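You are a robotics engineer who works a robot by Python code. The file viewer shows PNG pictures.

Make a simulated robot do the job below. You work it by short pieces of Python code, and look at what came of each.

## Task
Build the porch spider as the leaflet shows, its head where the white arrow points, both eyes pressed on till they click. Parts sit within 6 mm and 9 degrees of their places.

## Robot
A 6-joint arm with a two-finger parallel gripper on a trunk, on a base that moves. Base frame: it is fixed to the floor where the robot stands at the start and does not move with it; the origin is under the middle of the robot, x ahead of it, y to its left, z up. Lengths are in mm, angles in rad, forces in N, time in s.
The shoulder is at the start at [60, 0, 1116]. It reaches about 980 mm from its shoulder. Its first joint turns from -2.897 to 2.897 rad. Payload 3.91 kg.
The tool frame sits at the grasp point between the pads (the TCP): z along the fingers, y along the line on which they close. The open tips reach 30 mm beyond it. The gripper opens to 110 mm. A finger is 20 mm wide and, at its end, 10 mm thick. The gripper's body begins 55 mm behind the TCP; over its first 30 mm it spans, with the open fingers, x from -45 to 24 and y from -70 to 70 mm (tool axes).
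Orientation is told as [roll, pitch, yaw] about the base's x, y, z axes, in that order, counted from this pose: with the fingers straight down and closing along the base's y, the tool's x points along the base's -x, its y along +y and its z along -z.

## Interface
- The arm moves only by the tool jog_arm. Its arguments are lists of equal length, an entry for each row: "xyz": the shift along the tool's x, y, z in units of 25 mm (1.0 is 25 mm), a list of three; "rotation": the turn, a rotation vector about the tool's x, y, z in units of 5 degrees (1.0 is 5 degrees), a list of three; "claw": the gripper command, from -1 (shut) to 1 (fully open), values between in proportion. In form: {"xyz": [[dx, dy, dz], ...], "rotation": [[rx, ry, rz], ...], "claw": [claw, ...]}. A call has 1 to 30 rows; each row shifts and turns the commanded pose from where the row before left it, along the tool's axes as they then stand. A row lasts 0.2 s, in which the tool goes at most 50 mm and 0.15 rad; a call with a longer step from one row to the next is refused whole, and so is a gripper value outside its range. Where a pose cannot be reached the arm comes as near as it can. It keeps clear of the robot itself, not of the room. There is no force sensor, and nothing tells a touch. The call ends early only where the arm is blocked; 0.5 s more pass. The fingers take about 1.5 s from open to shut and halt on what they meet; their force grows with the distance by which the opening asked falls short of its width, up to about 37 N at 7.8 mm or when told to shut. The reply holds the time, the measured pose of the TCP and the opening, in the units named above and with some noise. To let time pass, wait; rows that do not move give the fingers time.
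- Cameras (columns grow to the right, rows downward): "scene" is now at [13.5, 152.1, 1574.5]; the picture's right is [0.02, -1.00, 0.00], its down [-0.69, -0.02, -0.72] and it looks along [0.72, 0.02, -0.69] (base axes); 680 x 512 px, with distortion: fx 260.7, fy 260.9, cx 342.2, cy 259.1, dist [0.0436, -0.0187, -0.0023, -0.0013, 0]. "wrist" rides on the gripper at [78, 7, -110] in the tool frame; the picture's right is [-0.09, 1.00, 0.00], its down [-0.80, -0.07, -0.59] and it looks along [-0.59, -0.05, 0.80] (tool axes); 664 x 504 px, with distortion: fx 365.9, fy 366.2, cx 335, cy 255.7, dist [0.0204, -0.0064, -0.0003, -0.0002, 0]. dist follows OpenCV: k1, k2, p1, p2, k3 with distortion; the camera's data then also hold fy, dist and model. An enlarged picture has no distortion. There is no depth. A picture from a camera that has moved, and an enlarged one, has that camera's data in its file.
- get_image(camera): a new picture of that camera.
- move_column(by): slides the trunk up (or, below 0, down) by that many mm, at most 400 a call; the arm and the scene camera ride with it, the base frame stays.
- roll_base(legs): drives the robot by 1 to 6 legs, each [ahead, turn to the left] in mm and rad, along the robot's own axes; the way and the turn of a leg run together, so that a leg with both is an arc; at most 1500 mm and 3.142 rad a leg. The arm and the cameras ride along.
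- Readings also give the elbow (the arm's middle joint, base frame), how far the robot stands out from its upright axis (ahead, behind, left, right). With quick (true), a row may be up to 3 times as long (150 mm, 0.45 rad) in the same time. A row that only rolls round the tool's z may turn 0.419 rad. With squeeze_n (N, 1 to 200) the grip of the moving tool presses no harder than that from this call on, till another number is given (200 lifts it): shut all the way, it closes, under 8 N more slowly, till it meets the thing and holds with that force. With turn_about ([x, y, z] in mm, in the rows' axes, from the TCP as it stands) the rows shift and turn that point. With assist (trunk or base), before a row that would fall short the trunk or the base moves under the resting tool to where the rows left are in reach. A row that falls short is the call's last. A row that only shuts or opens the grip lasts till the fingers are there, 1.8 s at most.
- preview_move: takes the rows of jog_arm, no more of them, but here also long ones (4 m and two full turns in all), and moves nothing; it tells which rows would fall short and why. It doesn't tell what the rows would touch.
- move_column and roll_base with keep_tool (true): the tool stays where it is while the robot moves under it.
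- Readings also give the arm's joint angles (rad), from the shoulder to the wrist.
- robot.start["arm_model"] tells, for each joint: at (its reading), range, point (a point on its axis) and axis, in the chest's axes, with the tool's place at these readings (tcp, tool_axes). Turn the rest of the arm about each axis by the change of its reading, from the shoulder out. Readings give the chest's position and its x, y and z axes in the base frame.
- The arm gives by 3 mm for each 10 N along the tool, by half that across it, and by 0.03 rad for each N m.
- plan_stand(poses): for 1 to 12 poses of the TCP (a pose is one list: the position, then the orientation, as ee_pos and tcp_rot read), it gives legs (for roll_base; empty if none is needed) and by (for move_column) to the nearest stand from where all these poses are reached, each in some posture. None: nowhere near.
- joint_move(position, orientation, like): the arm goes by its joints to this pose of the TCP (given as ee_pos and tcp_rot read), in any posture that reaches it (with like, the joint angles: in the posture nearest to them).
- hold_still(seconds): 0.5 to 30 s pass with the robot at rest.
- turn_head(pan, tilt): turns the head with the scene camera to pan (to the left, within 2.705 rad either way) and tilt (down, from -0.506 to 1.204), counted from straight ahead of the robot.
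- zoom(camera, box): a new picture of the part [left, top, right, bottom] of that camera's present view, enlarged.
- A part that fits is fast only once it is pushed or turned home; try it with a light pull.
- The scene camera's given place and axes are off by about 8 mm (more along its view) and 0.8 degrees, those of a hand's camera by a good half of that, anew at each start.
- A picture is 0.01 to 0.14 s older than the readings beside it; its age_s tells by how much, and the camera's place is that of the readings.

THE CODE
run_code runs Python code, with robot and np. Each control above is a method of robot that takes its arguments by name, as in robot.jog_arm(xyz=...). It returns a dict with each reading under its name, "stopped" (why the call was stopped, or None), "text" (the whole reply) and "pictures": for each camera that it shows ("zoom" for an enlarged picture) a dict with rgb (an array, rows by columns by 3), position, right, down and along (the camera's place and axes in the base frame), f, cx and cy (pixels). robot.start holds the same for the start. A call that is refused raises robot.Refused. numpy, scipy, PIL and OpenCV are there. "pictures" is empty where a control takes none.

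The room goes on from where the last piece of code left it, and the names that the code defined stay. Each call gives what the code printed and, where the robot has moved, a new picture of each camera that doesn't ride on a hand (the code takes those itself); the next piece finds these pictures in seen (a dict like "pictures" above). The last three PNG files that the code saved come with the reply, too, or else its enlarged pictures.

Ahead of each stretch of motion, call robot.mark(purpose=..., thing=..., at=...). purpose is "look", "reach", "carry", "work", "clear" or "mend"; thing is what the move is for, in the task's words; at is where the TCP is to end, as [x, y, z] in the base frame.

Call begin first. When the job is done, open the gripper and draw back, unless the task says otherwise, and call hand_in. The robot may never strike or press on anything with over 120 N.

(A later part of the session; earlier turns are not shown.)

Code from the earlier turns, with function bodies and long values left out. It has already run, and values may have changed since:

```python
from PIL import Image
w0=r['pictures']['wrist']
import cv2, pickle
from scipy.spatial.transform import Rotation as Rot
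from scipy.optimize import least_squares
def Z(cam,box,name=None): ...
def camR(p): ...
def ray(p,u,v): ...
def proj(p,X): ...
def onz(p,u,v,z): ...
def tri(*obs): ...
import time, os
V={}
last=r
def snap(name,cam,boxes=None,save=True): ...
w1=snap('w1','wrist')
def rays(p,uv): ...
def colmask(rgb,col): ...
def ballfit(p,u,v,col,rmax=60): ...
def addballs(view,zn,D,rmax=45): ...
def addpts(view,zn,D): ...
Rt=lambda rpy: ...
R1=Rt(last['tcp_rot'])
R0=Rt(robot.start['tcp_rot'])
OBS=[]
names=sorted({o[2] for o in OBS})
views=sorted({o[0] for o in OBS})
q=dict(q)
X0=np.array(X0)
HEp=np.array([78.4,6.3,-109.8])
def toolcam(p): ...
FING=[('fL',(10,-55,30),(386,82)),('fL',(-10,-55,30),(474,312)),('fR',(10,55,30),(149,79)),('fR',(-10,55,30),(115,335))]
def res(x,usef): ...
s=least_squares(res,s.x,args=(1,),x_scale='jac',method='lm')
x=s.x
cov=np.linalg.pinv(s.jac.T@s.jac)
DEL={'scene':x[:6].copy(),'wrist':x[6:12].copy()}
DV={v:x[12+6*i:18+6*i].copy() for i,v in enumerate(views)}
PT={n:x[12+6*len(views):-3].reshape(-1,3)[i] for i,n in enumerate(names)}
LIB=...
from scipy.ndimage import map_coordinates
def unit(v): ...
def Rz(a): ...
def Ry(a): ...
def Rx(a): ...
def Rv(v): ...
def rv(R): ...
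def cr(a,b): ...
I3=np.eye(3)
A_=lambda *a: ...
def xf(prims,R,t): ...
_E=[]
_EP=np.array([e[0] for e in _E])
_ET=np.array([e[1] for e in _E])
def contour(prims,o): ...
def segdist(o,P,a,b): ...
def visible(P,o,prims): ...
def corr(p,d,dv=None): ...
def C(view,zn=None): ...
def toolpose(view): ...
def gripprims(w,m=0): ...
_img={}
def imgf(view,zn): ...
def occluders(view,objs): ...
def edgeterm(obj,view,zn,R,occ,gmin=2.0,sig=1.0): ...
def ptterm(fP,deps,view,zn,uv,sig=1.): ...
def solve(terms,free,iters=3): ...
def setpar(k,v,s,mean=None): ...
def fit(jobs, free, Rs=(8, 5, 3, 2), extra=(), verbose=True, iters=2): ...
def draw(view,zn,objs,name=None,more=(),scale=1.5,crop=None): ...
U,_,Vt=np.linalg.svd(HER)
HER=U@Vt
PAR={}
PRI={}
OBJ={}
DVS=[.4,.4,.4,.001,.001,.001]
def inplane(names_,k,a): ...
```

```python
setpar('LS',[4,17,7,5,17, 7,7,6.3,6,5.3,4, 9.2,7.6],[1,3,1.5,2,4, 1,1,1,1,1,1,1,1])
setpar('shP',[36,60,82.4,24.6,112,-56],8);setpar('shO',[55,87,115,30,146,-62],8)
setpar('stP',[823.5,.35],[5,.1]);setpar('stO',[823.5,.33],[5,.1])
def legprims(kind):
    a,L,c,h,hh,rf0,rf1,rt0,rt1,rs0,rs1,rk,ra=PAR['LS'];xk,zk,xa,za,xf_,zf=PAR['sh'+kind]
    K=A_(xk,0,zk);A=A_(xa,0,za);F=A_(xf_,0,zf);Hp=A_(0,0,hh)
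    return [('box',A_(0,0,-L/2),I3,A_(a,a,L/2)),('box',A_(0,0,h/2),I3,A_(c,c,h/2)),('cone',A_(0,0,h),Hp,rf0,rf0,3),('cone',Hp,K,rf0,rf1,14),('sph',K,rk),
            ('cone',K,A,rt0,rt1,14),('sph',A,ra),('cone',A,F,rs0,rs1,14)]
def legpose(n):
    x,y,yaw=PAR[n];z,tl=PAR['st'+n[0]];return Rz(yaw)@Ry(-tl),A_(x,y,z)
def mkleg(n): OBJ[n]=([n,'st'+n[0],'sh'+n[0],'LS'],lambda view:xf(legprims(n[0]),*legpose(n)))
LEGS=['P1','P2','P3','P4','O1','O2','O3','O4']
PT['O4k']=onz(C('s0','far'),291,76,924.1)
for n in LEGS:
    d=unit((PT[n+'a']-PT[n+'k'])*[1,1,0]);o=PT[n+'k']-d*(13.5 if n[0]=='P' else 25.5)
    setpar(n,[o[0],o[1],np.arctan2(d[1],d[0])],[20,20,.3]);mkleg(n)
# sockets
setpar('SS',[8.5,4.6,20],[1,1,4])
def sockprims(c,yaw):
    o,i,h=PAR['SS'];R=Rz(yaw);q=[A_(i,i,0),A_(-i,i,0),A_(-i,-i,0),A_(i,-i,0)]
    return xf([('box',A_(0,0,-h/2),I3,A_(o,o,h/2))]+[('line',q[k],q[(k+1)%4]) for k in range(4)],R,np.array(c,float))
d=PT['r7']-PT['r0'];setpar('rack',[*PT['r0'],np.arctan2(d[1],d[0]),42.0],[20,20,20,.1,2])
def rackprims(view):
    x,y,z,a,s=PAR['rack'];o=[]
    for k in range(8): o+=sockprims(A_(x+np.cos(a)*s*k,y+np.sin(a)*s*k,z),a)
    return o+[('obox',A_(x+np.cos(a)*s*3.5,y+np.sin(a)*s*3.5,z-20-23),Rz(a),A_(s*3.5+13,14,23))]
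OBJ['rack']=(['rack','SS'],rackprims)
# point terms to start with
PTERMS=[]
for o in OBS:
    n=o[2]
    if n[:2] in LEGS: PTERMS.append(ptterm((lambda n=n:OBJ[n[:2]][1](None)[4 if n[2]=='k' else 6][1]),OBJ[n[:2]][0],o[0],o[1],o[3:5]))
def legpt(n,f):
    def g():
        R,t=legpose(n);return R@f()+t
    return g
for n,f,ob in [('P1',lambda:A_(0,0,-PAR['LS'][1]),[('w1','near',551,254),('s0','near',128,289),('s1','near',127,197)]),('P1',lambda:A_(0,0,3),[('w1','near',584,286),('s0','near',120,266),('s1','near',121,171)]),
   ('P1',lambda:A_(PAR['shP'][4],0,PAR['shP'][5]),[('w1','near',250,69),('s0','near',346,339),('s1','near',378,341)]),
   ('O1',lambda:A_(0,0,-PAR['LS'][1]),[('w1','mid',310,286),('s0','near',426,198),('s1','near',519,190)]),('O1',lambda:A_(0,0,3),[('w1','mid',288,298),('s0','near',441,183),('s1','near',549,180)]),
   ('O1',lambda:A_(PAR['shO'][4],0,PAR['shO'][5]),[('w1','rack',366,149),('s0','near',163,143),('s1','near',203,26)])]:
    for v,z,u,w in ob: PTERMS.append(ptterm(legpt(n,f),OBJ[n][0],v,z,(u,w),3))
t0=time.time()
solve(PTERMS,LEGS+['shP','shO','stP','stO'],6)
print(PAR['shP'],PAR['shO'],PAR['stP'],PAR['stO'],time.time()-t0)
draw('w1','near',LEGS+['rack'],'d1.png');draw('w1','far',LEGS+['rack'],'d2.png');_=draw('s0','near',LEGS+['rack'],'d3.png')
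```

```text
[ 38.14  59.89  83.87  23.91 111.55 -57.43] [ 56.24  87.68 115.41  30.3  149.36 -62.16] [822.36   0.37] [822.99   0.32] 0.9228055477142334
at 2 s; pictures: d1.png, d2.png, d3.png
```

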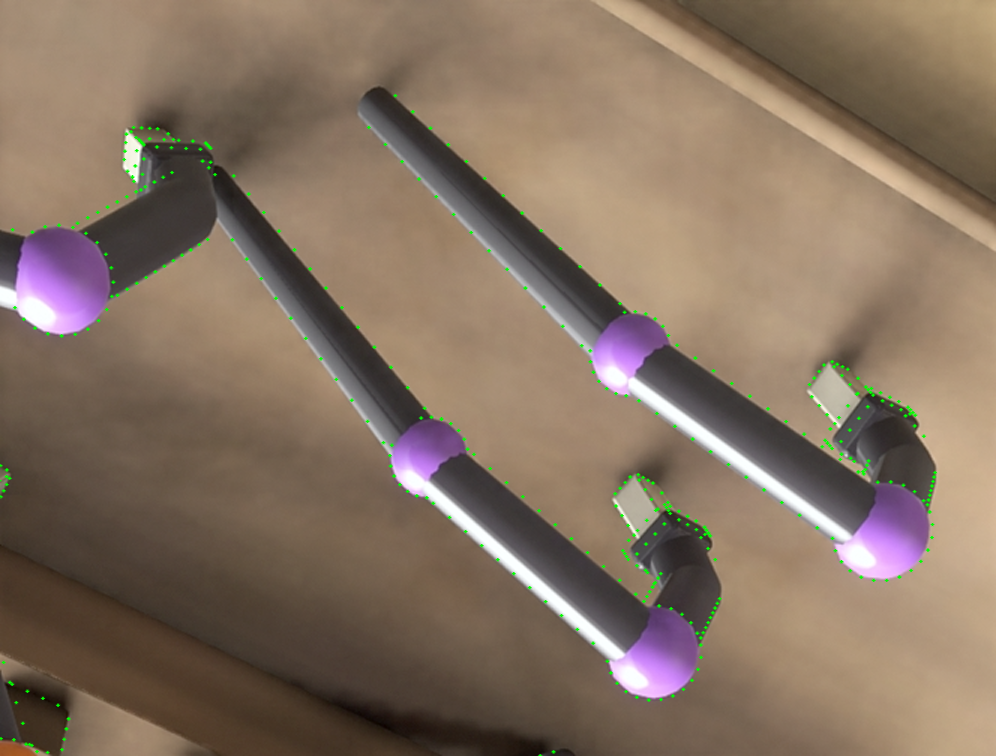

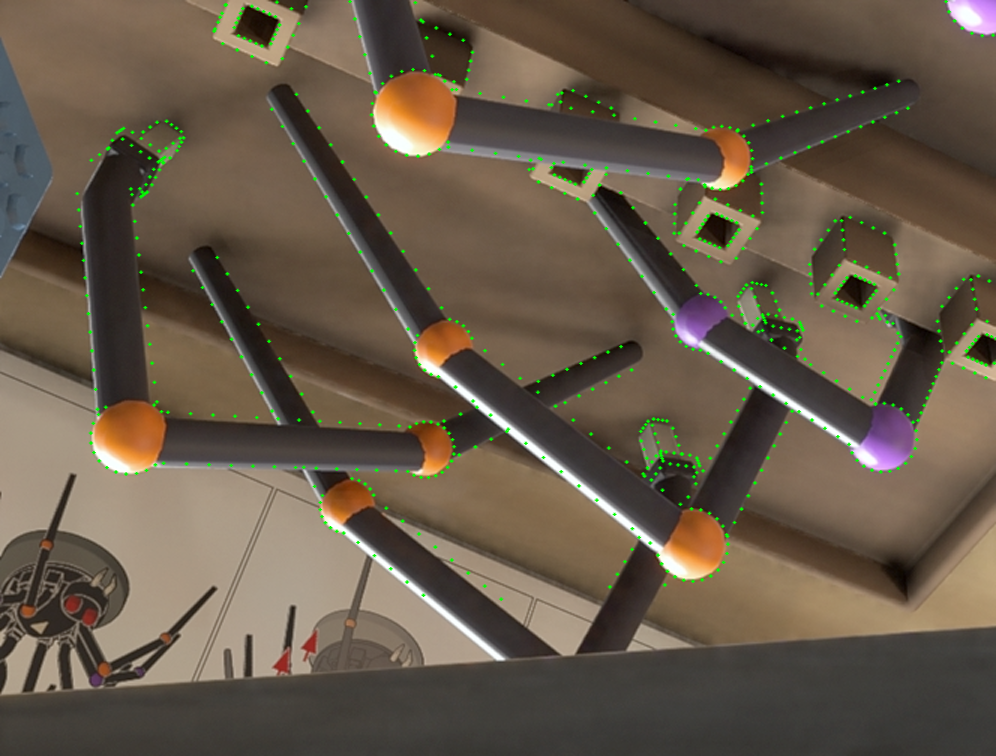

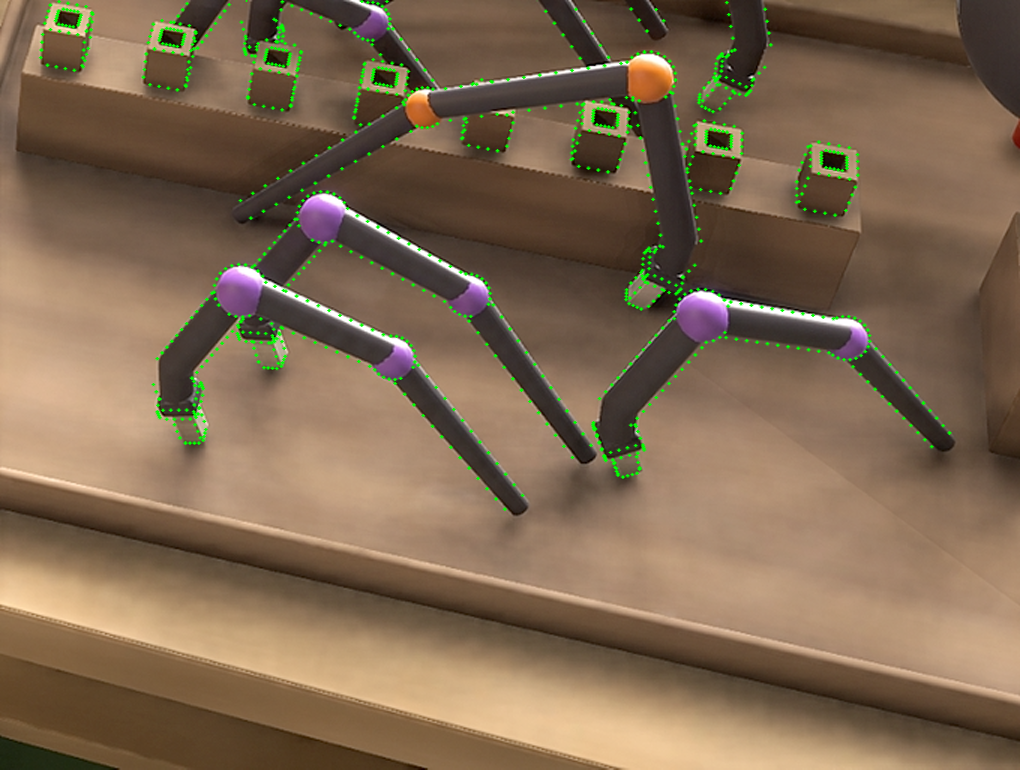

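```python
setpar('body',[759,352,862.5,np.radians(162.4)],[30,30,30,.2])
setpar('BS',[62,62,48,*np.radians([38,72,108,142])],[3,3,3,.05,.05,.05,.05])
setpar('BSy',np.zeros(4),.1)
def sock(i):
    # 0 head, 5 abdomen, 1-4 and 6-9 legs; gives centre of the mouth and outward yaw
    x,y,z,a=PAR['body'];B=PAR['BS']
    if i==0: r,t,dy=B[0],0,0
    elif i==5: r,t,dy=B[1],np.pi,0
    elif i<5: r,t,dy=B[2],B[2+i],PAR['BSy'][i-1]
    else: r,t,dy=B[2],-B[12-i],-PAR['BSy'][9-i]
    return A_(x+r*np.cos(a+t),y+r*np.sin(a+t),z),a+t+dy
setpar('dome',[44,38,30,-10],[5,5,5,8])
def bodyprims(view):
    o=[p for i in range(10) for p in sockprims(*sock(i))]
    x,y,z,a=PAR['body'];D=PAR['dome']
    return o
def domeprims(view):
    x,y,z,a=PAR['body'];D=PAR['dome'];return [('ell',A_(x,y,z+D[3]),Rz(a),D[:3].copy())]
OBJ['body']=(['body','BS','BSy','SS'],bodyprims);OBJ['dome']=(['body','dome'],domeprims)
setpar('FG',[0,0,0],[.5,1.5,2])
def fingterm(view,zn,P,uv,w,sig=4):
    def fn():
        g=PAR['FG'];Q=A_(np.sign(P[0])*(10+g[0]),np.sign(P[1])*(w/2+g[1]),30+g[2])
        return (proj(corr(toolcam(V[view]['z'][zn]),PAR['wrist']),Q)[0]-np.array(uv,float))/sig
    return dict(deps=['wrist','FG'],fn=fn,rob=3,tag=('pt','finger'))
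FT=[fingterm('w1',zn,P,uv,109.8) for zn,P,uv in FING]
FL=[]
for n in('floor1','floor2'):
    setpar(n,PT[n],[50,50,2],[PT[n][0],PT[n][1],0])
    FL+=[ptterm((lambda n=n:PAR[n]),[n],o[0],o[1],o[3:5],3) for o in OBS if o[2]==n]
T_=LEGS+['rack']
JOBS=[('w1',z,T_,[]) for z in('near','far','rack','mid')]+[('s0','near',T_,[]),('s0','far',T_,[]),('s1','far',T_,[]),('s1','near',['P1','P2','P3','O1'],['rack']),('w0','a',['P3','P2'],[]),('w0','b',['P1','P2','P3'],[]),
  ('s0','body',['body'],['dome']),('s1','body',['body'],['dome'])]
FREE=LEGS+['shP','shO','stP','stO','LS','SS','rack','body','BS','BSy','scene','wrist','FG','floor1','floor2']+['dv_'+v for v in views]
t0=time.time()
sd=fit(JOBS,FREE,Rs=(5,3,2),extra=FT+FL,iters=2)
print(time.time()-t0)
def show(keys,sd=None):
    for k in keys: print(k,np.round(PAR[k],4 if k[:2]=='dv' or k in('scene','wrist') else 3).tolist(),'' if not sd or k not in sd else np.round(sd[k],3).tolist())
show(FREE,sd)
draw('w1','near',T_,'d1.png');_=draw('s1','body',['body','dome'],'d2.png',scale=2,crop=[150,80,520,380])
```

```text
pt/finger: n8 med0.27; pt/s0/under: n4 med0.09; pt/w0/under: n4 med0.05; w1/near: n375 med0.33; w1/far: n777 med0.44; w1/rack: n537 med0.49; w1/mid: n513 med0.36; s0/near: n1143 med0.35; s0/far: n1318 med0.41; s1/far: n1140 med0.40; s1/near: n493 med0.51; w0/a: n150 med0.44; w0/b: n175 med0.34; s0/body: n474 med0.23; s1/body: n485 med0.24
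20.123482942581177
P1 [602.262, 29.461, -1.854] [1.246, 0.67, 0.002]
P2 [638.789, -4.686, -1.967] [1.297, 0.673, 0.002]
P3 [586.994, -128.42, -1.476] [1.314, 0.532, 0.003]
P4 [772.038, 12.94, -1.82] [1.477, 0.876, 0.003]
O1 [667.68, -161.227, 1.309] [1.427, 0.628, 0.003]
O2 [795.595, -24.007, -1.834] [1.528, 0.871, 0.003]
O3 [776.947, -215.867, 1.28] [1.626, 0.806, 0.004]
O4 [859.523, -41.824, -1.836] [1.648, 0.965, 0.004]
shP [40.4, 57.649, 84.331, 20.146, 107.695, -57.238] [0.34, 0.285, 0.238, 0.463, 2.35, 7.662]
shO [53.63, 88.171, 114.48, 32.811, 150.909, -60.094] [0.495, 0.374, 0.334, 0.663, 2.984, 7.452]
stP [822.728, 0.404] [2.266, 0.005]
stO [822.958, 0.294] [2.285, 0.005]
LS [4.059, 17.033, 6.507, 4.383, 17.329, 6.292, 6.164, 5.788, 5.697, 5.508, 3.798, 8.811, 7.34] [0.041, 0.166, 0.038, 0.189, 0.17, 0.06, 0.081, 0.089, 0.082, 0.059, 0.057, 0.04, 0.048]
SS [8.312, 4.424, 19.942] [0.029, 0.029, 0.122]
rack [759.634, 65.154, 870.113, -1.833, 42.137] [1.431, 0.904, 2.236, 0.002, 0.092]
body [758.724, 352.479, 863.041, 2.834] [1.927, 1.433, 2.639, 0.002]
BS [62.264, 62.256, 48.202, 0.664, 1.273, 1.885, 2.498] [0.252, 0.276, 0.16, 0.002, 0.003, 0.003, 0.003]
BSy [0.008, 0.009, -0.008, -0.034] [0.016, 0.016, 0.017, 0.021]
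scene [-6.9588, 0.4966, -17.3577, -0.0002, -0.0104, 0.0108] [1.094, 1.485, 2.221, 0.001, 0.002, 0.002]
wrist [4.5778, -2.3131, 14.6929, -0.0094, -0.0022, 0.0109] [0.28, 0.963, 2.185, 0.001, 0.001, 0.002]
FG [-0.196, 0.153, -1.023] [0.206, 0.886, 1.7]
floor1 [520.803, -402.607, 0.124] [3.266, 3.326, 1.995]
floor2 [508.929, -445.82, 0.006] [3.254, 3.283, 1.995]
dv_s0 [-0.027, 0.0354, 0.1472, -0.0003, -0.0001, 0.0002] [0.371, 0.369, 0.345, 0.001, 0.001, 0.001]
dv_s1 [-0.0175, -0.0323, -0.1749, 0.0003, -0.0, -0.0] [0.371, 0.369, 0.344, 0.001, 0.001, 0.001]
dv_w0 [-0.1434, 0.0382, 0.0885, -0.0003, -0.0003, 0.0006] [0.373, 0.367, 0.371, 0.001, 0.001, 0.001]
dv_w1 [0.1525, 0.0064, -0.0392, -0.0, 0.0002, -0.0003] [0.368, 0.368, 0.37, 0.001, 0.001, 0.001]
at 2 s; pictures: d1.png, d2.png
```

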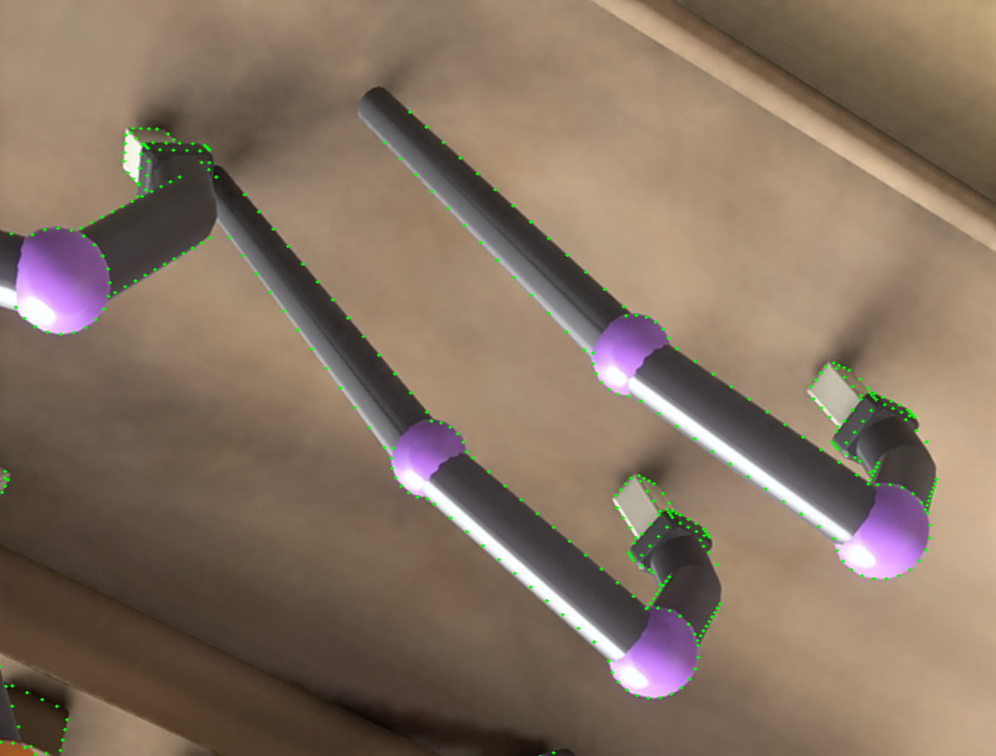

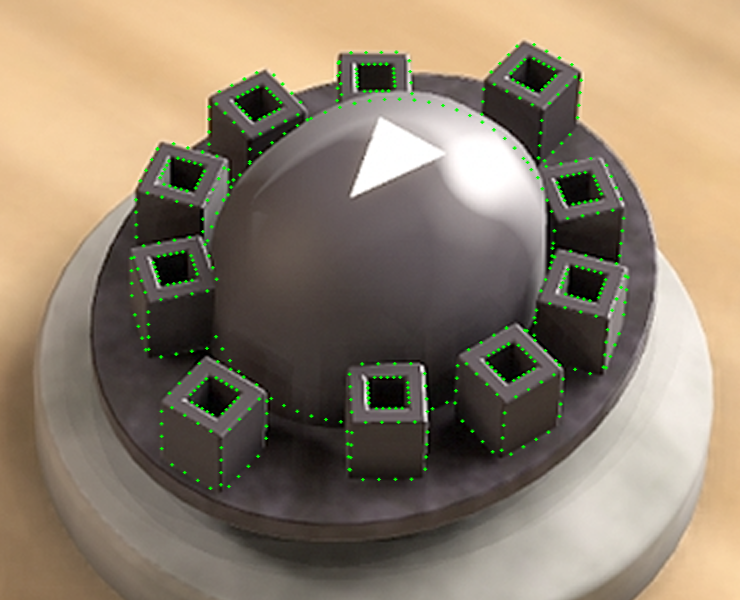

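```python
setpar('BSy',np.zeros(4),1e-7)
setpar('standA',[664,-306,864,np.radians(-15.3)],[10,10,10,.1])
setpar('shA',[79,33,50,40,40,0,15,25,36],[15,15,10,8,8,.3,4,8,8])
def abdprims():
    xc,zc,a,b,c,pt,hh,sx,sz=PAR['shA'];L=PAR['LS']
    return [('box',A_(0,0,-L[1]/2),I3,A_(L[0],L[0],L[1]/2)),('box',A_(0,0,L[3]/2),I3,A_(L[2],L[2],L[3]/2)),('cone',A_(0,0,L[3]),A_(0,0,hh),6.8,6.8,3),('cone',A_(0,0,hh),A_(sx,0,sz),6.8,6.8,6),('ell',A_(xc,0,zc),Ry(-pt),A_(a,b,c))]
OBJ['abd']=(['standA','shA','LS'],lambda view:xf(abdprims(),Rz(PAR['standA'][3]),PAR['standA'][:3]))
OBJ['sockA']=(['standA','SS'],lambda view:sockprims(PAR['standA'][:3],PAR['standA'][3]))
JA=[('w1','abd',['abd','sockA'],[]),('w1','left',['abd','sockA'],[]),('s0','right',['abd','sockA'],[])]
sd=fit(JA,['standA','shA'],Rs=(14,10,6,4,3,2));show(['standA','shA'],sd)
draw('w1','abd',['abd','sockA'],'d1.png');_=draw('s0','right',['abd','sockA'],'d2.png',scale=2,crop=[200,30,450,450])
```

```text
w1/abd: n96 med0.39; w1/left: n70 med0.43; s0/right: n142 med0.43
standA [659.587, -302.025, 872.216, -0.273] [0.553, 0.466, 1.002, 0.006]
shA [82.941, 27.055, 59.22, 45.676, 45.43, 0.0, 18.061, 25.864, 34.701] [1.526, 1.552, 1.87, 0.371, 2.133, 0.137, 1.449, 6.727, 4.668]
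at 2 s; pictures: d1.png, d2.png
```

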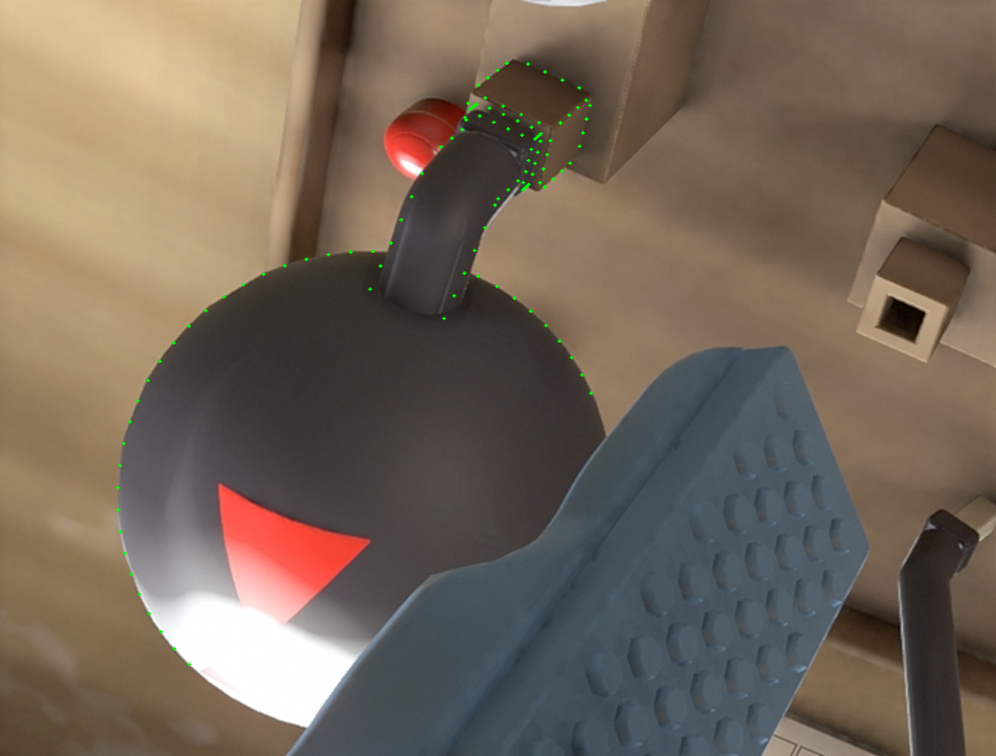

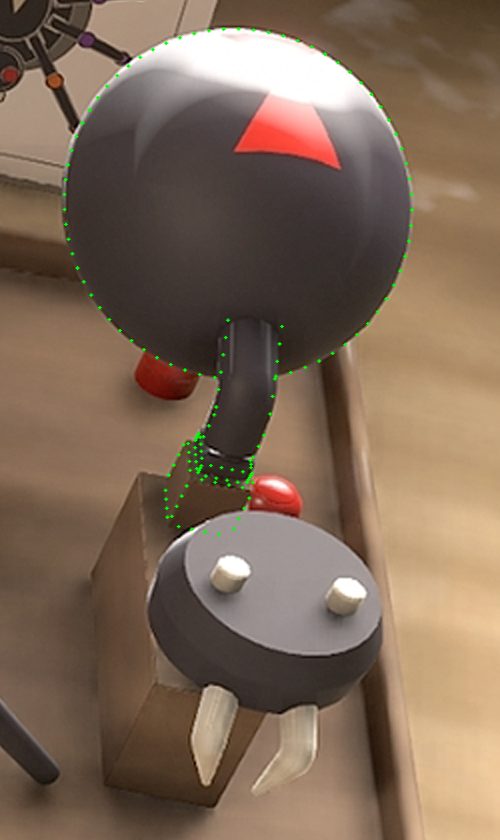

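```python
LIB2=r'''
D0=np.diag([-1.,1,-1])
def Rtool(yaw,pitch=0.): return Rz(yaw)@Ry(pitch)@D0
def meas(r): return Rt(r['tcp_rot']),np.array(r['ee_pos'],float)
def path(R0,p0,wps,v=200.,w=.65,blend=40.,acc=2,dec=3):
    # wps: list of (R,p); returns poses per row and the waypoint-progress of each row
    K=[(R0,np.array(p0,float))]+[(R,np.array(p,float)) for R,p in wps];n=len(K)-1
    def at(u):
        i=min(int(u),n-1);t=u-i;return K[i][0]@Rv(rv(K[i][0].T@K[i+1][0])*t),K[i][1]+(K[i+1][1]-K[i][1])*t
    Ln=[max(np.linalg.norm(K[i+1][1]-K[i][1]),1e-6) for i in range(n)]
    bl=np.broadcast_to(blend,(max(n-1,1),))
    def pose(u):
        for j in range(1,n):
            a=min(bl[j-1]/Ln[j-1],.5);b=min(bl[j-1]/Ln[j],.5)
            if a>0 and j-a<u<j+b:
                t=(u-(j-a))/(a+b);(Ra,pa),(Rb,pb)=at(j-a),at(j+b);Rm,pm=K[j]
                return Rm@Rv((1-t)**2*rv(Rm.T@Ra)+t*t*rv(Rm.T@Rb)),(1-t)**2*pa+2*t*(1-t)*pm+t*t*pb
        return at(u)
    U=np.linspace(0,n,80*n+1);Ps=[pose(u) for u in U];vs=np.broadcast_to(v,(n,))
    vv=np.array([vs[min(int(u),n-1)] for u in U[:-1]])
    c=np.array([max(np.linalg.norm(Ps[i+1][1]-Ps[i][1])/vv[i],np.linalg.norm(rv(Ps[i][0].T@Ps[i+1][0]))/w,1e-7) for i in range(len(U)-1)])
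    c=np.r_[0,np.cumsum(c)]/.2;N=1
    while True:
        k=np.arange(N)+1.;sp=np.minimum(1,np.minimum(k/(acc+1),(N+1-k)/(dec+1)))
        if sp.sum()>=c[-1]: break
        N+=1
    us=np.interp(np.cumsum(sp)/sp.sum()*c[-1],c,U)
    return [pose(u) for u in us],us
def torows(R0,p0,poses):
    xyz=[];rot=[];R,p=R0,p0
    for Rn,pn in poses:
        xyz.append((R.T@(pn-p)/25).tolist());rot.append((np.degrees(rv(R.T@Rn))/5).tolist());R,p=Rn,pn
    return xyz,rot
ST=dict(w=110.,last=None)
def jog(xyz,rot,ws,**kw):
    for i in range(0,len(xyz),30):
        r=robot.jog_arm(xyz=xyz[i:i+30],rotation=rot[i:i+30],claw=[float(np.clip(w/55-1,-1,1)) for w in ws[i:i+30]],**kw)
        ST['last']=r;ST['w']=ws[min(i+29,len(ws)-1)]
        if r['stopped']: print('STOPPED',r['stopped']);break
    print('t',r['time_s'],'pos',r['ee_pos'],'rot',r['tcp_rot'],'w',r['gripper_width'],'q',r['joint angles'],'chest z',r['chest position'][2])
    return r
def plan(wps,start=None,wid=None,wfrom=0.,**kw):
    R0,p0=start if start else meas(ST['last'])
    poses,us=path(R0,p0,wps,**kw);xyz,rot=torows(R0,p0,poses)
    ws=[ST['w'] if (wid is None or u<=wfrom) else wid for u in us]
    return dict(xyz=xyz,rot=rot,ws=ws,poses=poses,us=us)
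def prev(pl):
    r=robot.preview_move(xyz=pl['xyz'][:30],rotation=pl['rot'][:30],claw=[float(np.clip(w/55-1,-1,1)) for w in pl['ws'][:30]]);print(len(pl['xyz']),'rows:',r['text']);return r
def run(pl,**kw): return jog(pl['xyz'],pl['rot'],pl['ws'],**kw)
def wview(name,boxes=None,save=True):
    snap(name,'wrist',None,save=save);V[name]['w']=ST['last']['gripper_width'];V[name]['read']={k:v for k,v in ST['last'].items() if k!='pictures'}
    setpar('dv_'+name,np.zeros(6),DVS)
    for n,b in (boxes or {}).items(): V[name]['z'][n]=Z('wrist',b)
def sview(name,tool,boxes=None):
    snap(name,'scene',None,save=False);V[name]['tool']=tool;setpar('dv_'+name,np.zeros(6),DVS)
    for n,b in (boxes or {}).items(): V[name]['z'][n]=Z('scene',b)
def zat(view,zn,P,half,save=None):
    # enlarged picture round a place (or places), half its width in mm
    cam=C(view);P=np.atleast_2d(P);uv=proj(cam,P);c=(uv.min(0)+uv.max(0))/2;H,W=cam['rgb'].shape[:2]
    h=half*cam['f']/((P.mean(0)-cam['position'])@cam['along']);e=(uv.max(0)-uv.min(0))/2+h
    hw=min(max(e[0],e[1]*W/H,W/12.5),W/2);hh=hw*H/W
    c=np.clip(c,[hw,hh],[W-hw,H-hh])
    V[view]['z'][zn]=Z(V[view]['cam'],[c[0]-hw,c[1]-hh,c[0]+hw,c[1]+hh],save)
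'''
open('lib2.py','w').write(LIB2);exec(LIB2)
ST['last']=last
yA=PAR['standA'][3];SA=PAR['standA'][:3].copy()
pg=SA+Rz(yA)@A_(2,0,36)
pl=plan([(Rtool(yA),pg+A_(-12,3,75))],wid=36)
r=prev(pl);print(r.keys())
print(robot.plan_stand(poses=[[*(pg+A_(0,0,75)),0,0,yA],[*pg,0,0,yA],[818,333,900,0,0,-.3],[860,-42,900,0,0,1.3],[754,-337,835,0,0,-.3]])['text'])
```

```text
10 rows: every row is in reach
dict_keys(['stopped', 'text', 'every row is in reach', 'pictures'])
legs: [[75.0, 0.0]]
by: 0.0
at 2 s; pictures: scene
```

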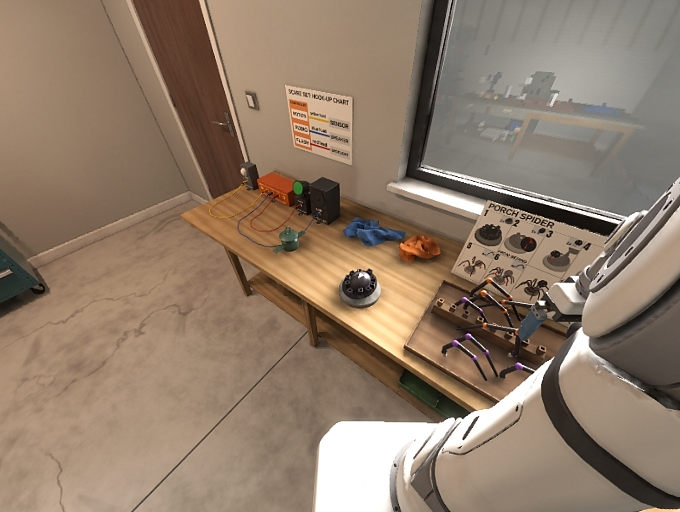

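```python
AM=robot.start['arm_model']
def fk(q,ch=None):
    ch=ch or ST['last'];Rc=np.array(ch['chest axes']).T;pc=np.array(ch['chest position'])
    R=I3.copy();t=np.zeros(3);pts=[]
    for i in range(7):
        pts.append(R@np.array(AM['point'][i])+t)
        if i==2: continue
        Ri=Rv(unit(AM['axis'][i])*(q[i]-AM['at'][i]));c=np.array(AM['point'][i])
        t=t+R@(c-Ri@c);R=R@Ri
    return Rc@R@np.array(AM['tool_axes']).T,Rc@(R@np.array(AM['tcp'])+t)+pc,np.array(pts)@Rc.T+pc
def ik(R,p,q0):
    ii=[0,1,3,4,5,6]
    def f(x):
        q=np.zeros(7);q[ii]=x;Rq,pq,_=fk(q);return np.r_[pq-p,rv(Rq@R.T)*300]
    s=least_squares(f,np.array(q0)[ii],method='lm');q=np.zeros(7);q[ii]=s.x;return q,np.linalg.norm(s.fun)
q0=last['joint angles'];print(fk(q0)[1],last['ee_pos'])
for P in [[*(pg+A_(0,0,75)),0,0,yA],[*pg,0,0,yA],[818,333,900,0,0,-.3],[860,-42,900,0,0,1.3],[754,-337,835,0,0,-.3],[818,333,1000,0,0,-.3]]:
    q,e=ik(Rt(P[3:]),np.array(P[:3]),q0)
    R0_,p0_=meas(last);xyz,rot=torows(R0_,p0_,[(Rt(P[3:]),np.array(P[:3]))])
    print(np.round(P),q,round(e,2),robot.plan_stand(poses=[[float(a) for a in P]])['text'].replace('\n',' '),'|',robot.preview_move(xyz=xyz,rotation=rot,claw=[1])['text'])
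```

```text
[ 527.95 -108.58 1147.  ] [528.8, -107.8, 1147.7]
[ 662. -303.  983.    0.    0.   -0.] [ 1.03  0.6   0.    1.77  0.    0.78 -0.42] 0.0 legs: [] by: 0.0 | every row is in reach
[ 662. -303.  908.    0.    0.   -0.] [ 1.03  0.73  0.    1.79  0.    0.63 -0.42] 0.0 legs: [] by: 0.0 | every row is in reach
[818. 333. 900.   0.   0.  -0.] [-0.13  0.93  0.    1.37  0.    0.84  0.77] 0.0 legs: [[75.0, 0.0]] by: 0.0 | every row is in reach
[860. -42. 900.   0.   0.   1.] [ 0.48  0.89  0.    1.47  0.    0.78 -1.44] 0.0 legs: [] by: 0.0 | every row is in reach
[ 754. -337.  835.    0.    0.   -0.] [ 0.98  1.03  0.    1.39  0.    0.73 -0.34] 0.0 legs: [[0.0, -1.571], [75.0, 0.0], [0.0, 1.571]] by: 0.0 | every row is in reach
[ 818.  333. 1000.    0.    0.   -0.] [-0.13  0.79  0.    1.35  0.    1.01  0.77] 0.0 legs: [[75.0, 0.0]] by: 0.0 | every row is in reach
at 2 s; pictures: scene
```

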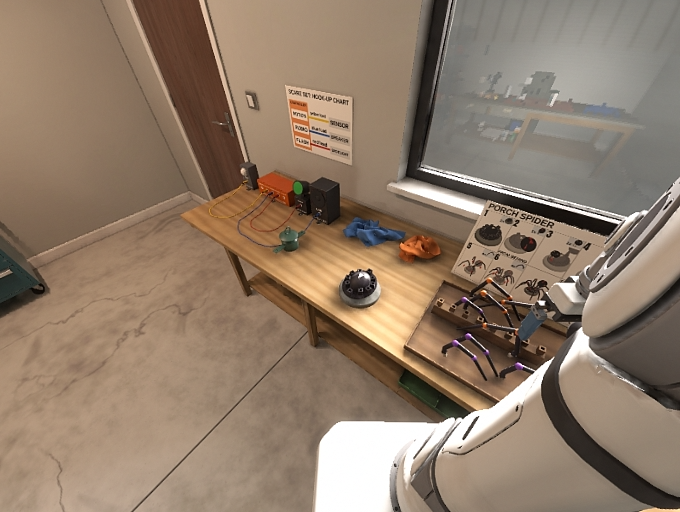

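```python
robot.mark(purpose='reach',thing='abdomen of the spider',at=pg.tolist())
r=run(pl)
print(pl['poses'][-1][1],yA)
wview('w2');sview('s2','w2')
print(toolpose('w2')[1],Rot.from_matrix(toolpose('w2')[0]@D0).as_euler('xyz')*1000)
zat('w2','a',SA+A_(0,0,5),35,'w2a.png')
```

```text
t 4.4 pos [647.7, -302.7, 981.5] rot [-0.001, 0.001, -0.276] w 36.2 q [1.047, 0.579, 0.0, 1.808, -0.003, 0.754, -0.431] chest z 1113.7
[ 649.51 -299.56  983.22] -0.27269841376076787
[ 649.09 -303.14  981.73] [  -0.46   -1.67 -272.09]
at 4 s; pictures: scene, w2.png, w2a.png
```

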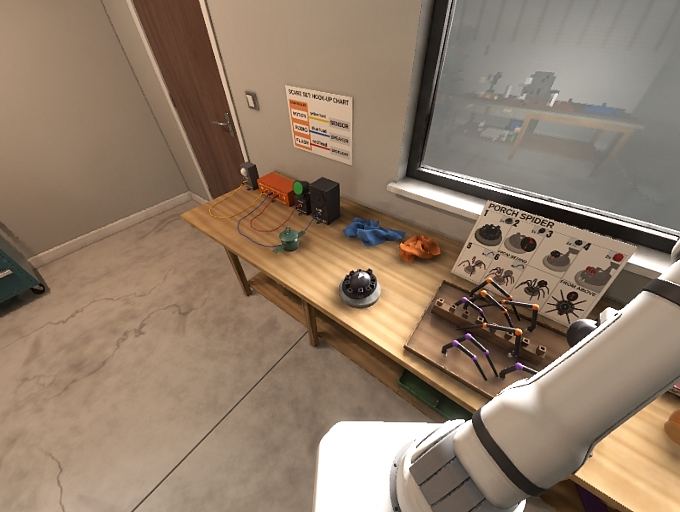

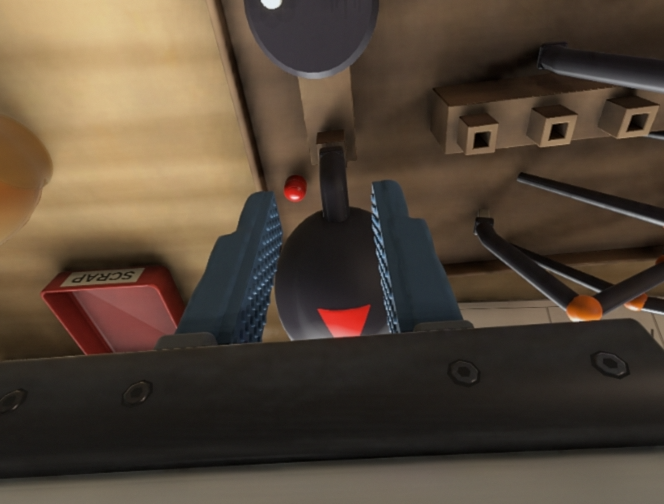

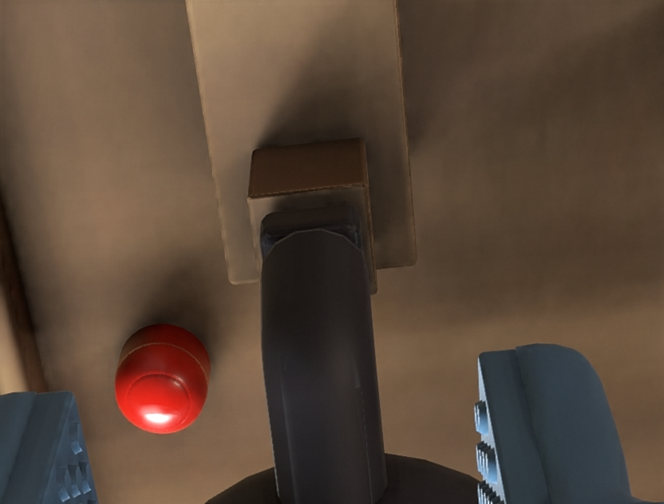

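```python
V['w2']['z']['fL']=Z('wrist',[215,175,325,258.5],'fL.png');V['w2']['z']['fR']=Z('wrist',[340,165,450,248.5],'fR.png')
V['w2']['z']['rack']=Z('wrist',[425,20,664,201]);V['w2']['z']['leg']=Z('wrist',[455,165,664,324]);V['w2']['z']['abd']=Z('wrist',[200,125,490,345])
V['w2']['z']['head']=Z('wrist',[235,0,395,121])
_=draw('w2','rack',T_,'d1.png')
```

```text
at 4 s; pictures: fL.png, fR.png, d1.png
```

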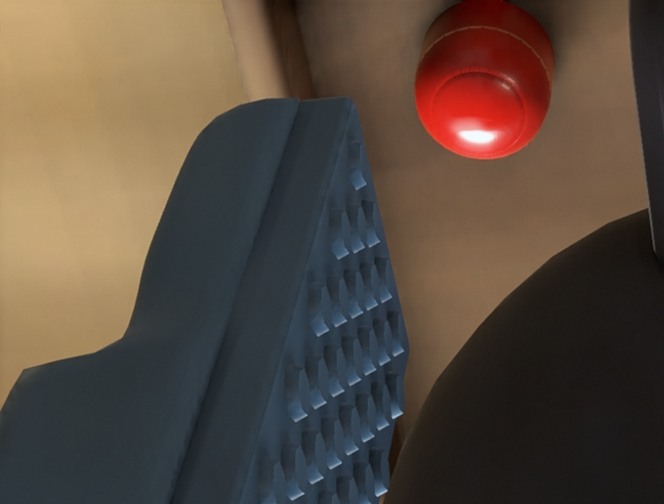

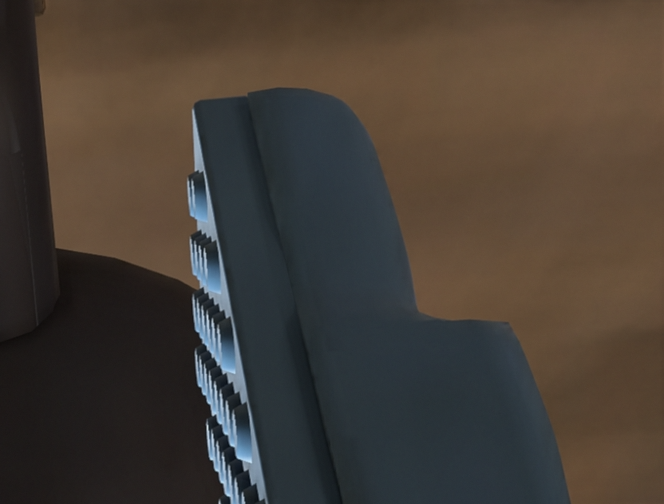

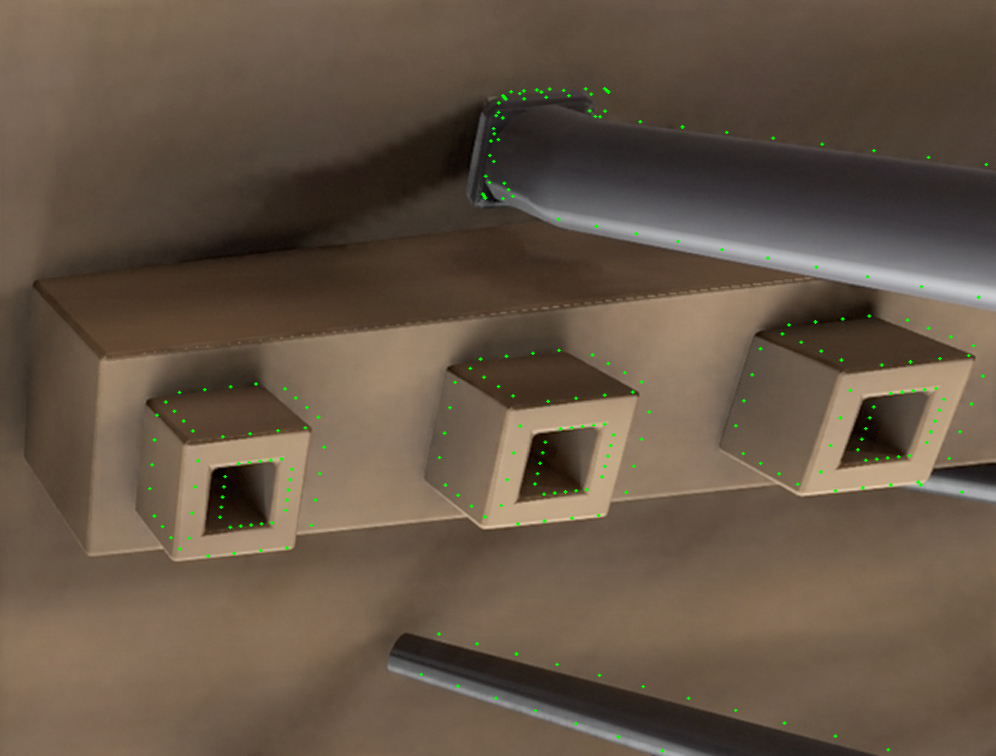

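```python
FT=[fingterm('w1',zn,P,uv,109.9,2.5) for zn,P,uv in FING]+[fingterm('w2','fL',(10,-1),(352,97),36.1,2.5),fingterm('w2','fL',(-10,-1),(408,350),36.1,4),fingterm('w2','fR',(10,1),(193,100),36.1,2.5)]
PRI['FG']=(A_(0,1,0),A_(.5,1,1.2))
PRI['dv_w2']=(np.zeros(6),A_(3,3,3,.005,.005,.005))
J2=[('w2','rack',['rack','O1','O2'],[]),('w2','leg',['O3','O2','O4'],[])]
sd=fit(J2,['dv_w2'],Rs=(16,10,6,3));show(['dv_w2'])
PRI['dv_w2']=(np.zeros(6),np.array(DVS))
J2+=[('w2','abd',['abd','sockA'],[]),('w2','a',['abd','sockA'],[])]
fit(J2[2:]+JA,['standA','shA'],Rs=(12,8,5))
PRI['wrist']=(np.zeros(6),A_(4,4,10,.008,.008,.008))
FREE=[k for k in FREE if k!='BSy']+['dv_w2','standA','shA']
sd=fit(JOBS+J2+JA,FREE,Rs=(3,2,2),extra=FT+FL);show(['scene','wrist','FG','standA','shA','body','rack','SS','LS','stP','stO']+[k for k in FREE if k[:2]=='dv'],sd)
print([t['fn']() for t in FT])
draw('w2','a',['abd','sockA'],'d1.png');_=draw('w2','abd',['abd','sockA'],'d2.png')
```

```text
w2/rack: n246 med0.79; w2/leg: n139 med0.82
dv_w2 [2.2862, -0.1282, 0.5166, 0.0029, 0.0, 0.0001] 
w2/abd: n93 med1.08; w2/a: n79 med1.20; w1/abd: n109 med0.51; w1/left: n84 med0.77; s0/right: n144 med0.47
pt/finger: n14 med0.35; pt/s0/under: n4 med0.10; pt/w0/under: n4 med0.07; w1/near: n379 med0.37; w1/far: n797 med0.43; w1/rack: n535 med0.47; w1/mid: n506 med0.38; s0/near: n1144 med0.29; s0/far: n1331 med0.37; s1/far: n1154 med0.34; s1/near: n492 med0.39; w0/a: n152 med0.44; w0/b: n170 med0.27; s0/body: n475 med0.22; s1/body: n485 med0.25; w2/rack: n240 med0.66; w2/leg: n134 med0.58; w2/abd: n84 med0.81; w2/a: n53 med0.46; w1/abd: n97 med0.29; w1/left: n70 med0.35; s0/right: n139 med0.44
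scene [-7.0941, -0.5202, -18.8712, -0.0007, -0.0093, 0.0122] [0.949, 1.138, 1.348, 0.001, 0.001, 0.001]
wrist [4.9784, -2.6958, 13.4063, -0.0096, -0.0043, 0.012] [0.163, 0.665, 0.991, 0.001, 0.001, 0.001]
FG [-0.086, 0.93, 0.089] [0.089, 0.157, 1.093]
standA [658.809, -303.666, 872.358, -0.271] [0.527, 0.398, 1.322, 0.003]
shA [82.777, 27.738, 58.986, 46.014, 44.76, 0.038, 18.472, 25.556, 35.124] [0.939, 0.854, 1.503, 0.3, 2.025, 0.116, 1.4, 6.795, 4.495]
body [758.394, 351.375, 864.336, 2.832] [1.544, 0.987, 1.875, 0.001]
rack [759.063, 63.93, 871.094, -1.835, 42.157] [0.685, 0.546, 1.256, 0.001, 0.063]
SS [8.307, 4.431, 19.9] [0.023, 0.026, 0.104]
LS [4.065, 17.12, 6.562, 5.355, 17.467, 6.301, 6.064, 5.343, 5.546, 5.516, 3.77, 8.838, 7.311] [0.038, 0.155, 0.03, 0.146, 0.154, 0.051, 0.072, 0.083, 0.078, 0.055, 0.052, 0.034, 0.047]
stP [823.696, 0.403] [1.285, 0.005]
stO [823.83, 0.293] [1.291, 0.004]
dv_s0 [-0.1058, 0.1207, 0.0672, -0.0002, -0.0, 0.0002] [0.362, 0.365, 0.33, 0.001, 0.001, 0.001]
dv_s1 [0.0604, -0.1241, -0.0974, 0.0002, -0.0001, -0.0] [0.361, 0.365, 0.33, 0.001, 0.001, 0.001]
dv_w0 [-0.1994, 0.0826, 0.0726, -0.0004, -0.0007, 0.0004] [0.354, 0.354, 0.369, 0.001, 0.001, 0.001]
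dv_w1 [-0.267, -0.0819, -0.2782, -0.0003, 0.0001, -0.0004] [0.313, 0.308, 0.304, 0.001, 0.001, 0.001]
dv_w2 [0.4671, -0.2062, 0.1075, 0.0007, 0.0004, 0.0007] [0.332, 0.315, 0.344, 0.001, 0.001, 0.001]
[array([-0.73, -0.15]), array([0.93, 0.12]), array([-0.36, -0.05]), array([-0.06, -1.2 ]), array([-0.22, -0.01]), array([0.34, 1.4 ]), array([0.38, 0.51])]
at 4 s; pictures: d1.png, d2.png
```

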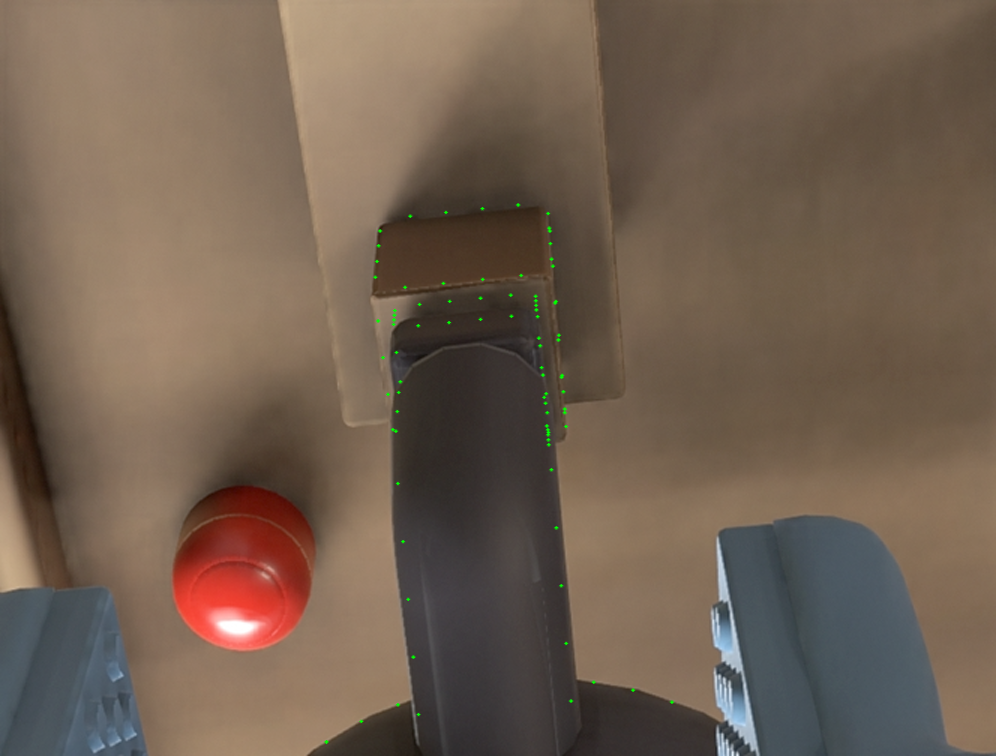

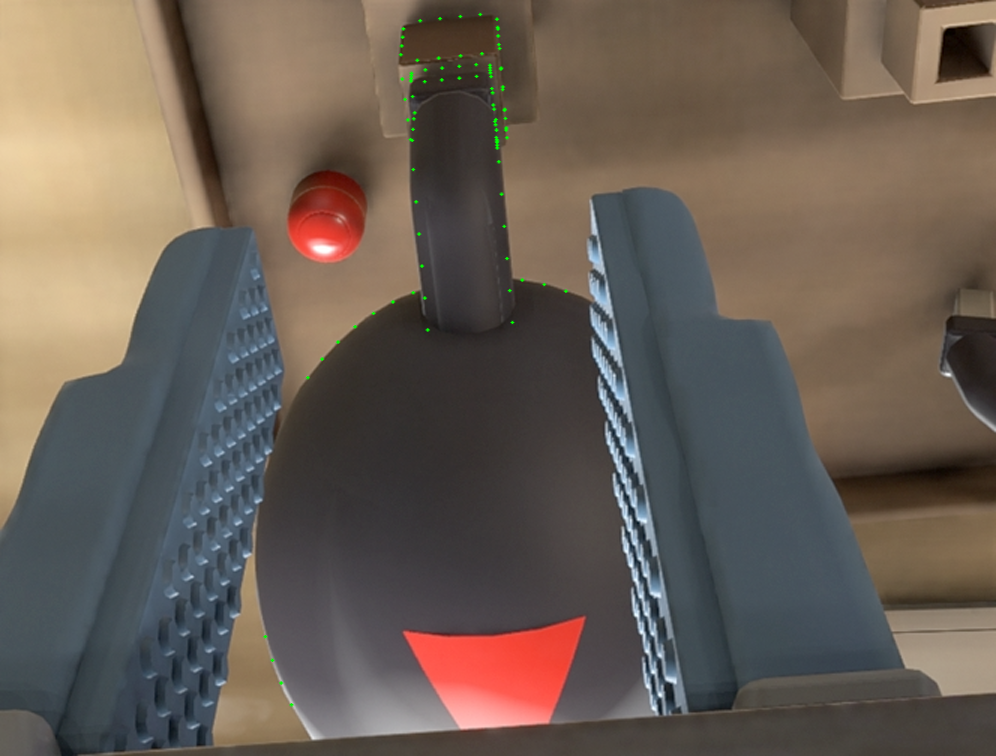

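```python
yA=PAR['standA'][3];SA=PAR['standA'][:3].copy()
pg=SA+Rz(yA)@A_(1.5,-0.2,34)
robot.mark(purpose='reach',thing='abdomen of the spider',at=pg.tolist())
pl=plan([(Rtool(yA),pg+A_(-3,1,35)),(Rtool(yA),pg)],start=toolpose('w2'),wid=26,v=90)
r=run(pl);print(pg)
wview('w3');zat('w3','a',SA+A_(0,0,2),22)
def tp(view): R,p=toolpose(view);return np.r_[p,Rot.from_matrix(R@D0).as_euler('xyz')*1000]
print(tp('w3'))
_=draw('w3','a',['abd','sockA'],'d1.png')
```

```text
t 6.2 pos [659.8, -302.9, 908.4] rot [-0.003, 0.001, -0.274] w 26.0 q [1.033, 0.723, 0.0, 1.792, -0.003, 0.625, -0.414] chest z 1113.6
[ 660.2  -304.26  906.36]
[ 661.5  -302.33  907.86   -2.23   -0.53 -272.63]
at 6 s; pictures: scene, w3.png, d1.png
```

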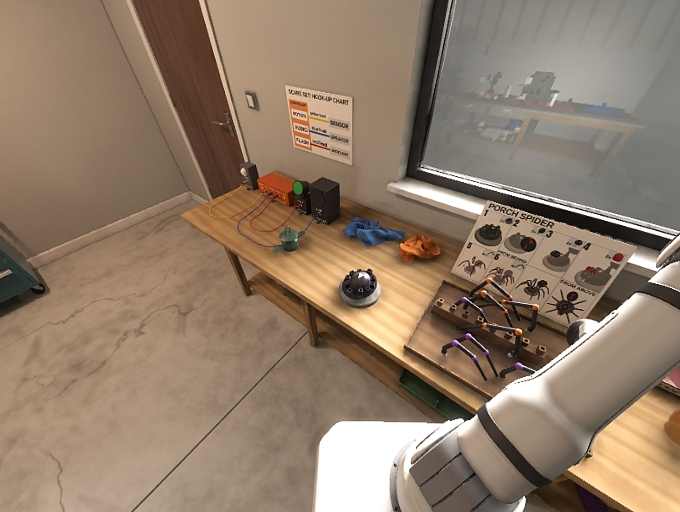

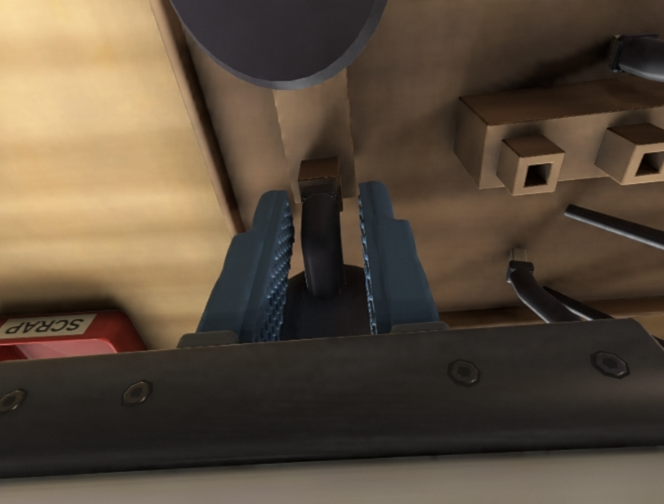

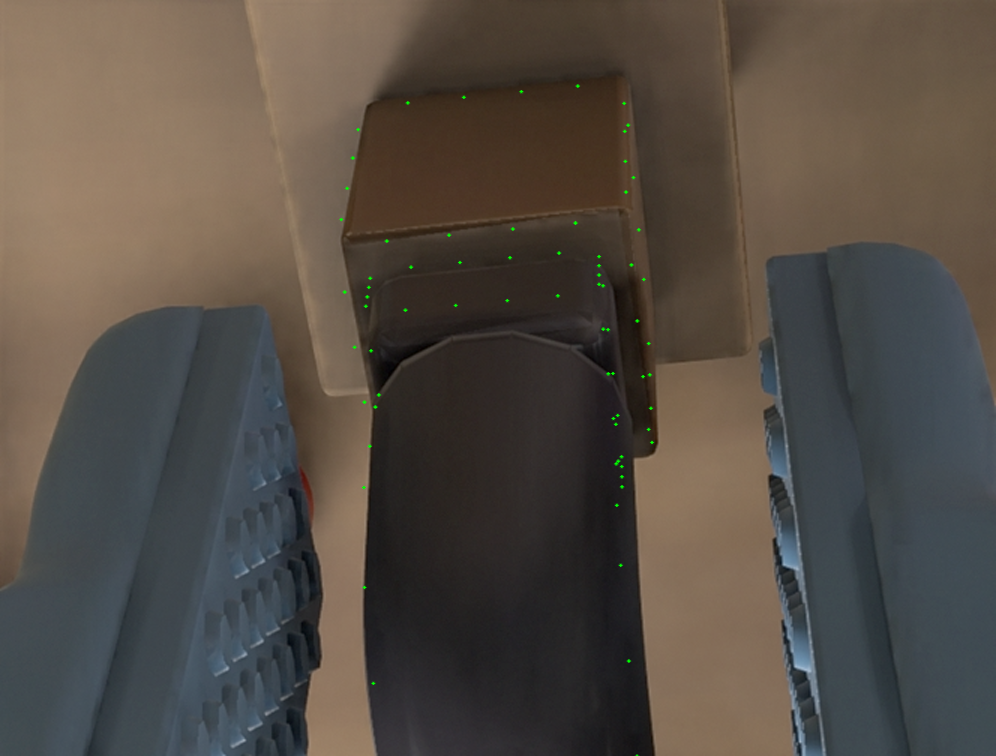

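```python
V['w3']['z']['rack']=Z('wrist',[440,40,664,210]);V['w3']['z']['leg']=Z('wrist',[480,185,664,325])
J3=[('w3','a',['sockA'],['abd']),('w3','rack',['rack'],['O1']),('w3','leg',['O3','O2'],[])]
sd=fit(J3,['dv_w3'],Rs=(8,5,3));show(['dv_w3'],sd)
def intool(view,P): R,p=toolpose(view);return (np.array(P)-p)@R
print(tp('w3'),intool('w3',SA),intool('w3',SA+Rz(yA)@A_(82.8,0,27.7)))
c=C('w3','a')
for nm,(u,v),h in [('stalkL',(368/1.5,600/1.5),20),('stalkR',(641/1.5,600/1.5),20),('colL',(368/1.5,320/1.5),4),('colR',(612/1.5,300/1.5),4)]:
    print(nm,intool('w3',onz(c,u,v,SA[2]+h)))
```

```text
w3/a: n31 med0.61; w3/rack: n100 med1.24; w3/leg: n62 med0.86
dv_w3 [-0.2075, 0.5222, -0.4435, -0.0009, -0.0008, 0.0014] [0.116, 0.126, 0.112, 0.001, 0.001, 0.001]
[ 661.63 -302.71  908.6    -2.13   -1.5  -274.21] [ 2.51 -1.61 36.24] [-80.33  -1.4    8.66]
stalkL [-1.12 -8.85 16.26]
stalkR [-2.6   5.72 16.23]
colL [ 7.34 -8.65 32.25]
colR [ 7.18  5.23 32.22]
at 6 s; pictures: 073_zoom.png, 074_zoom.png
```

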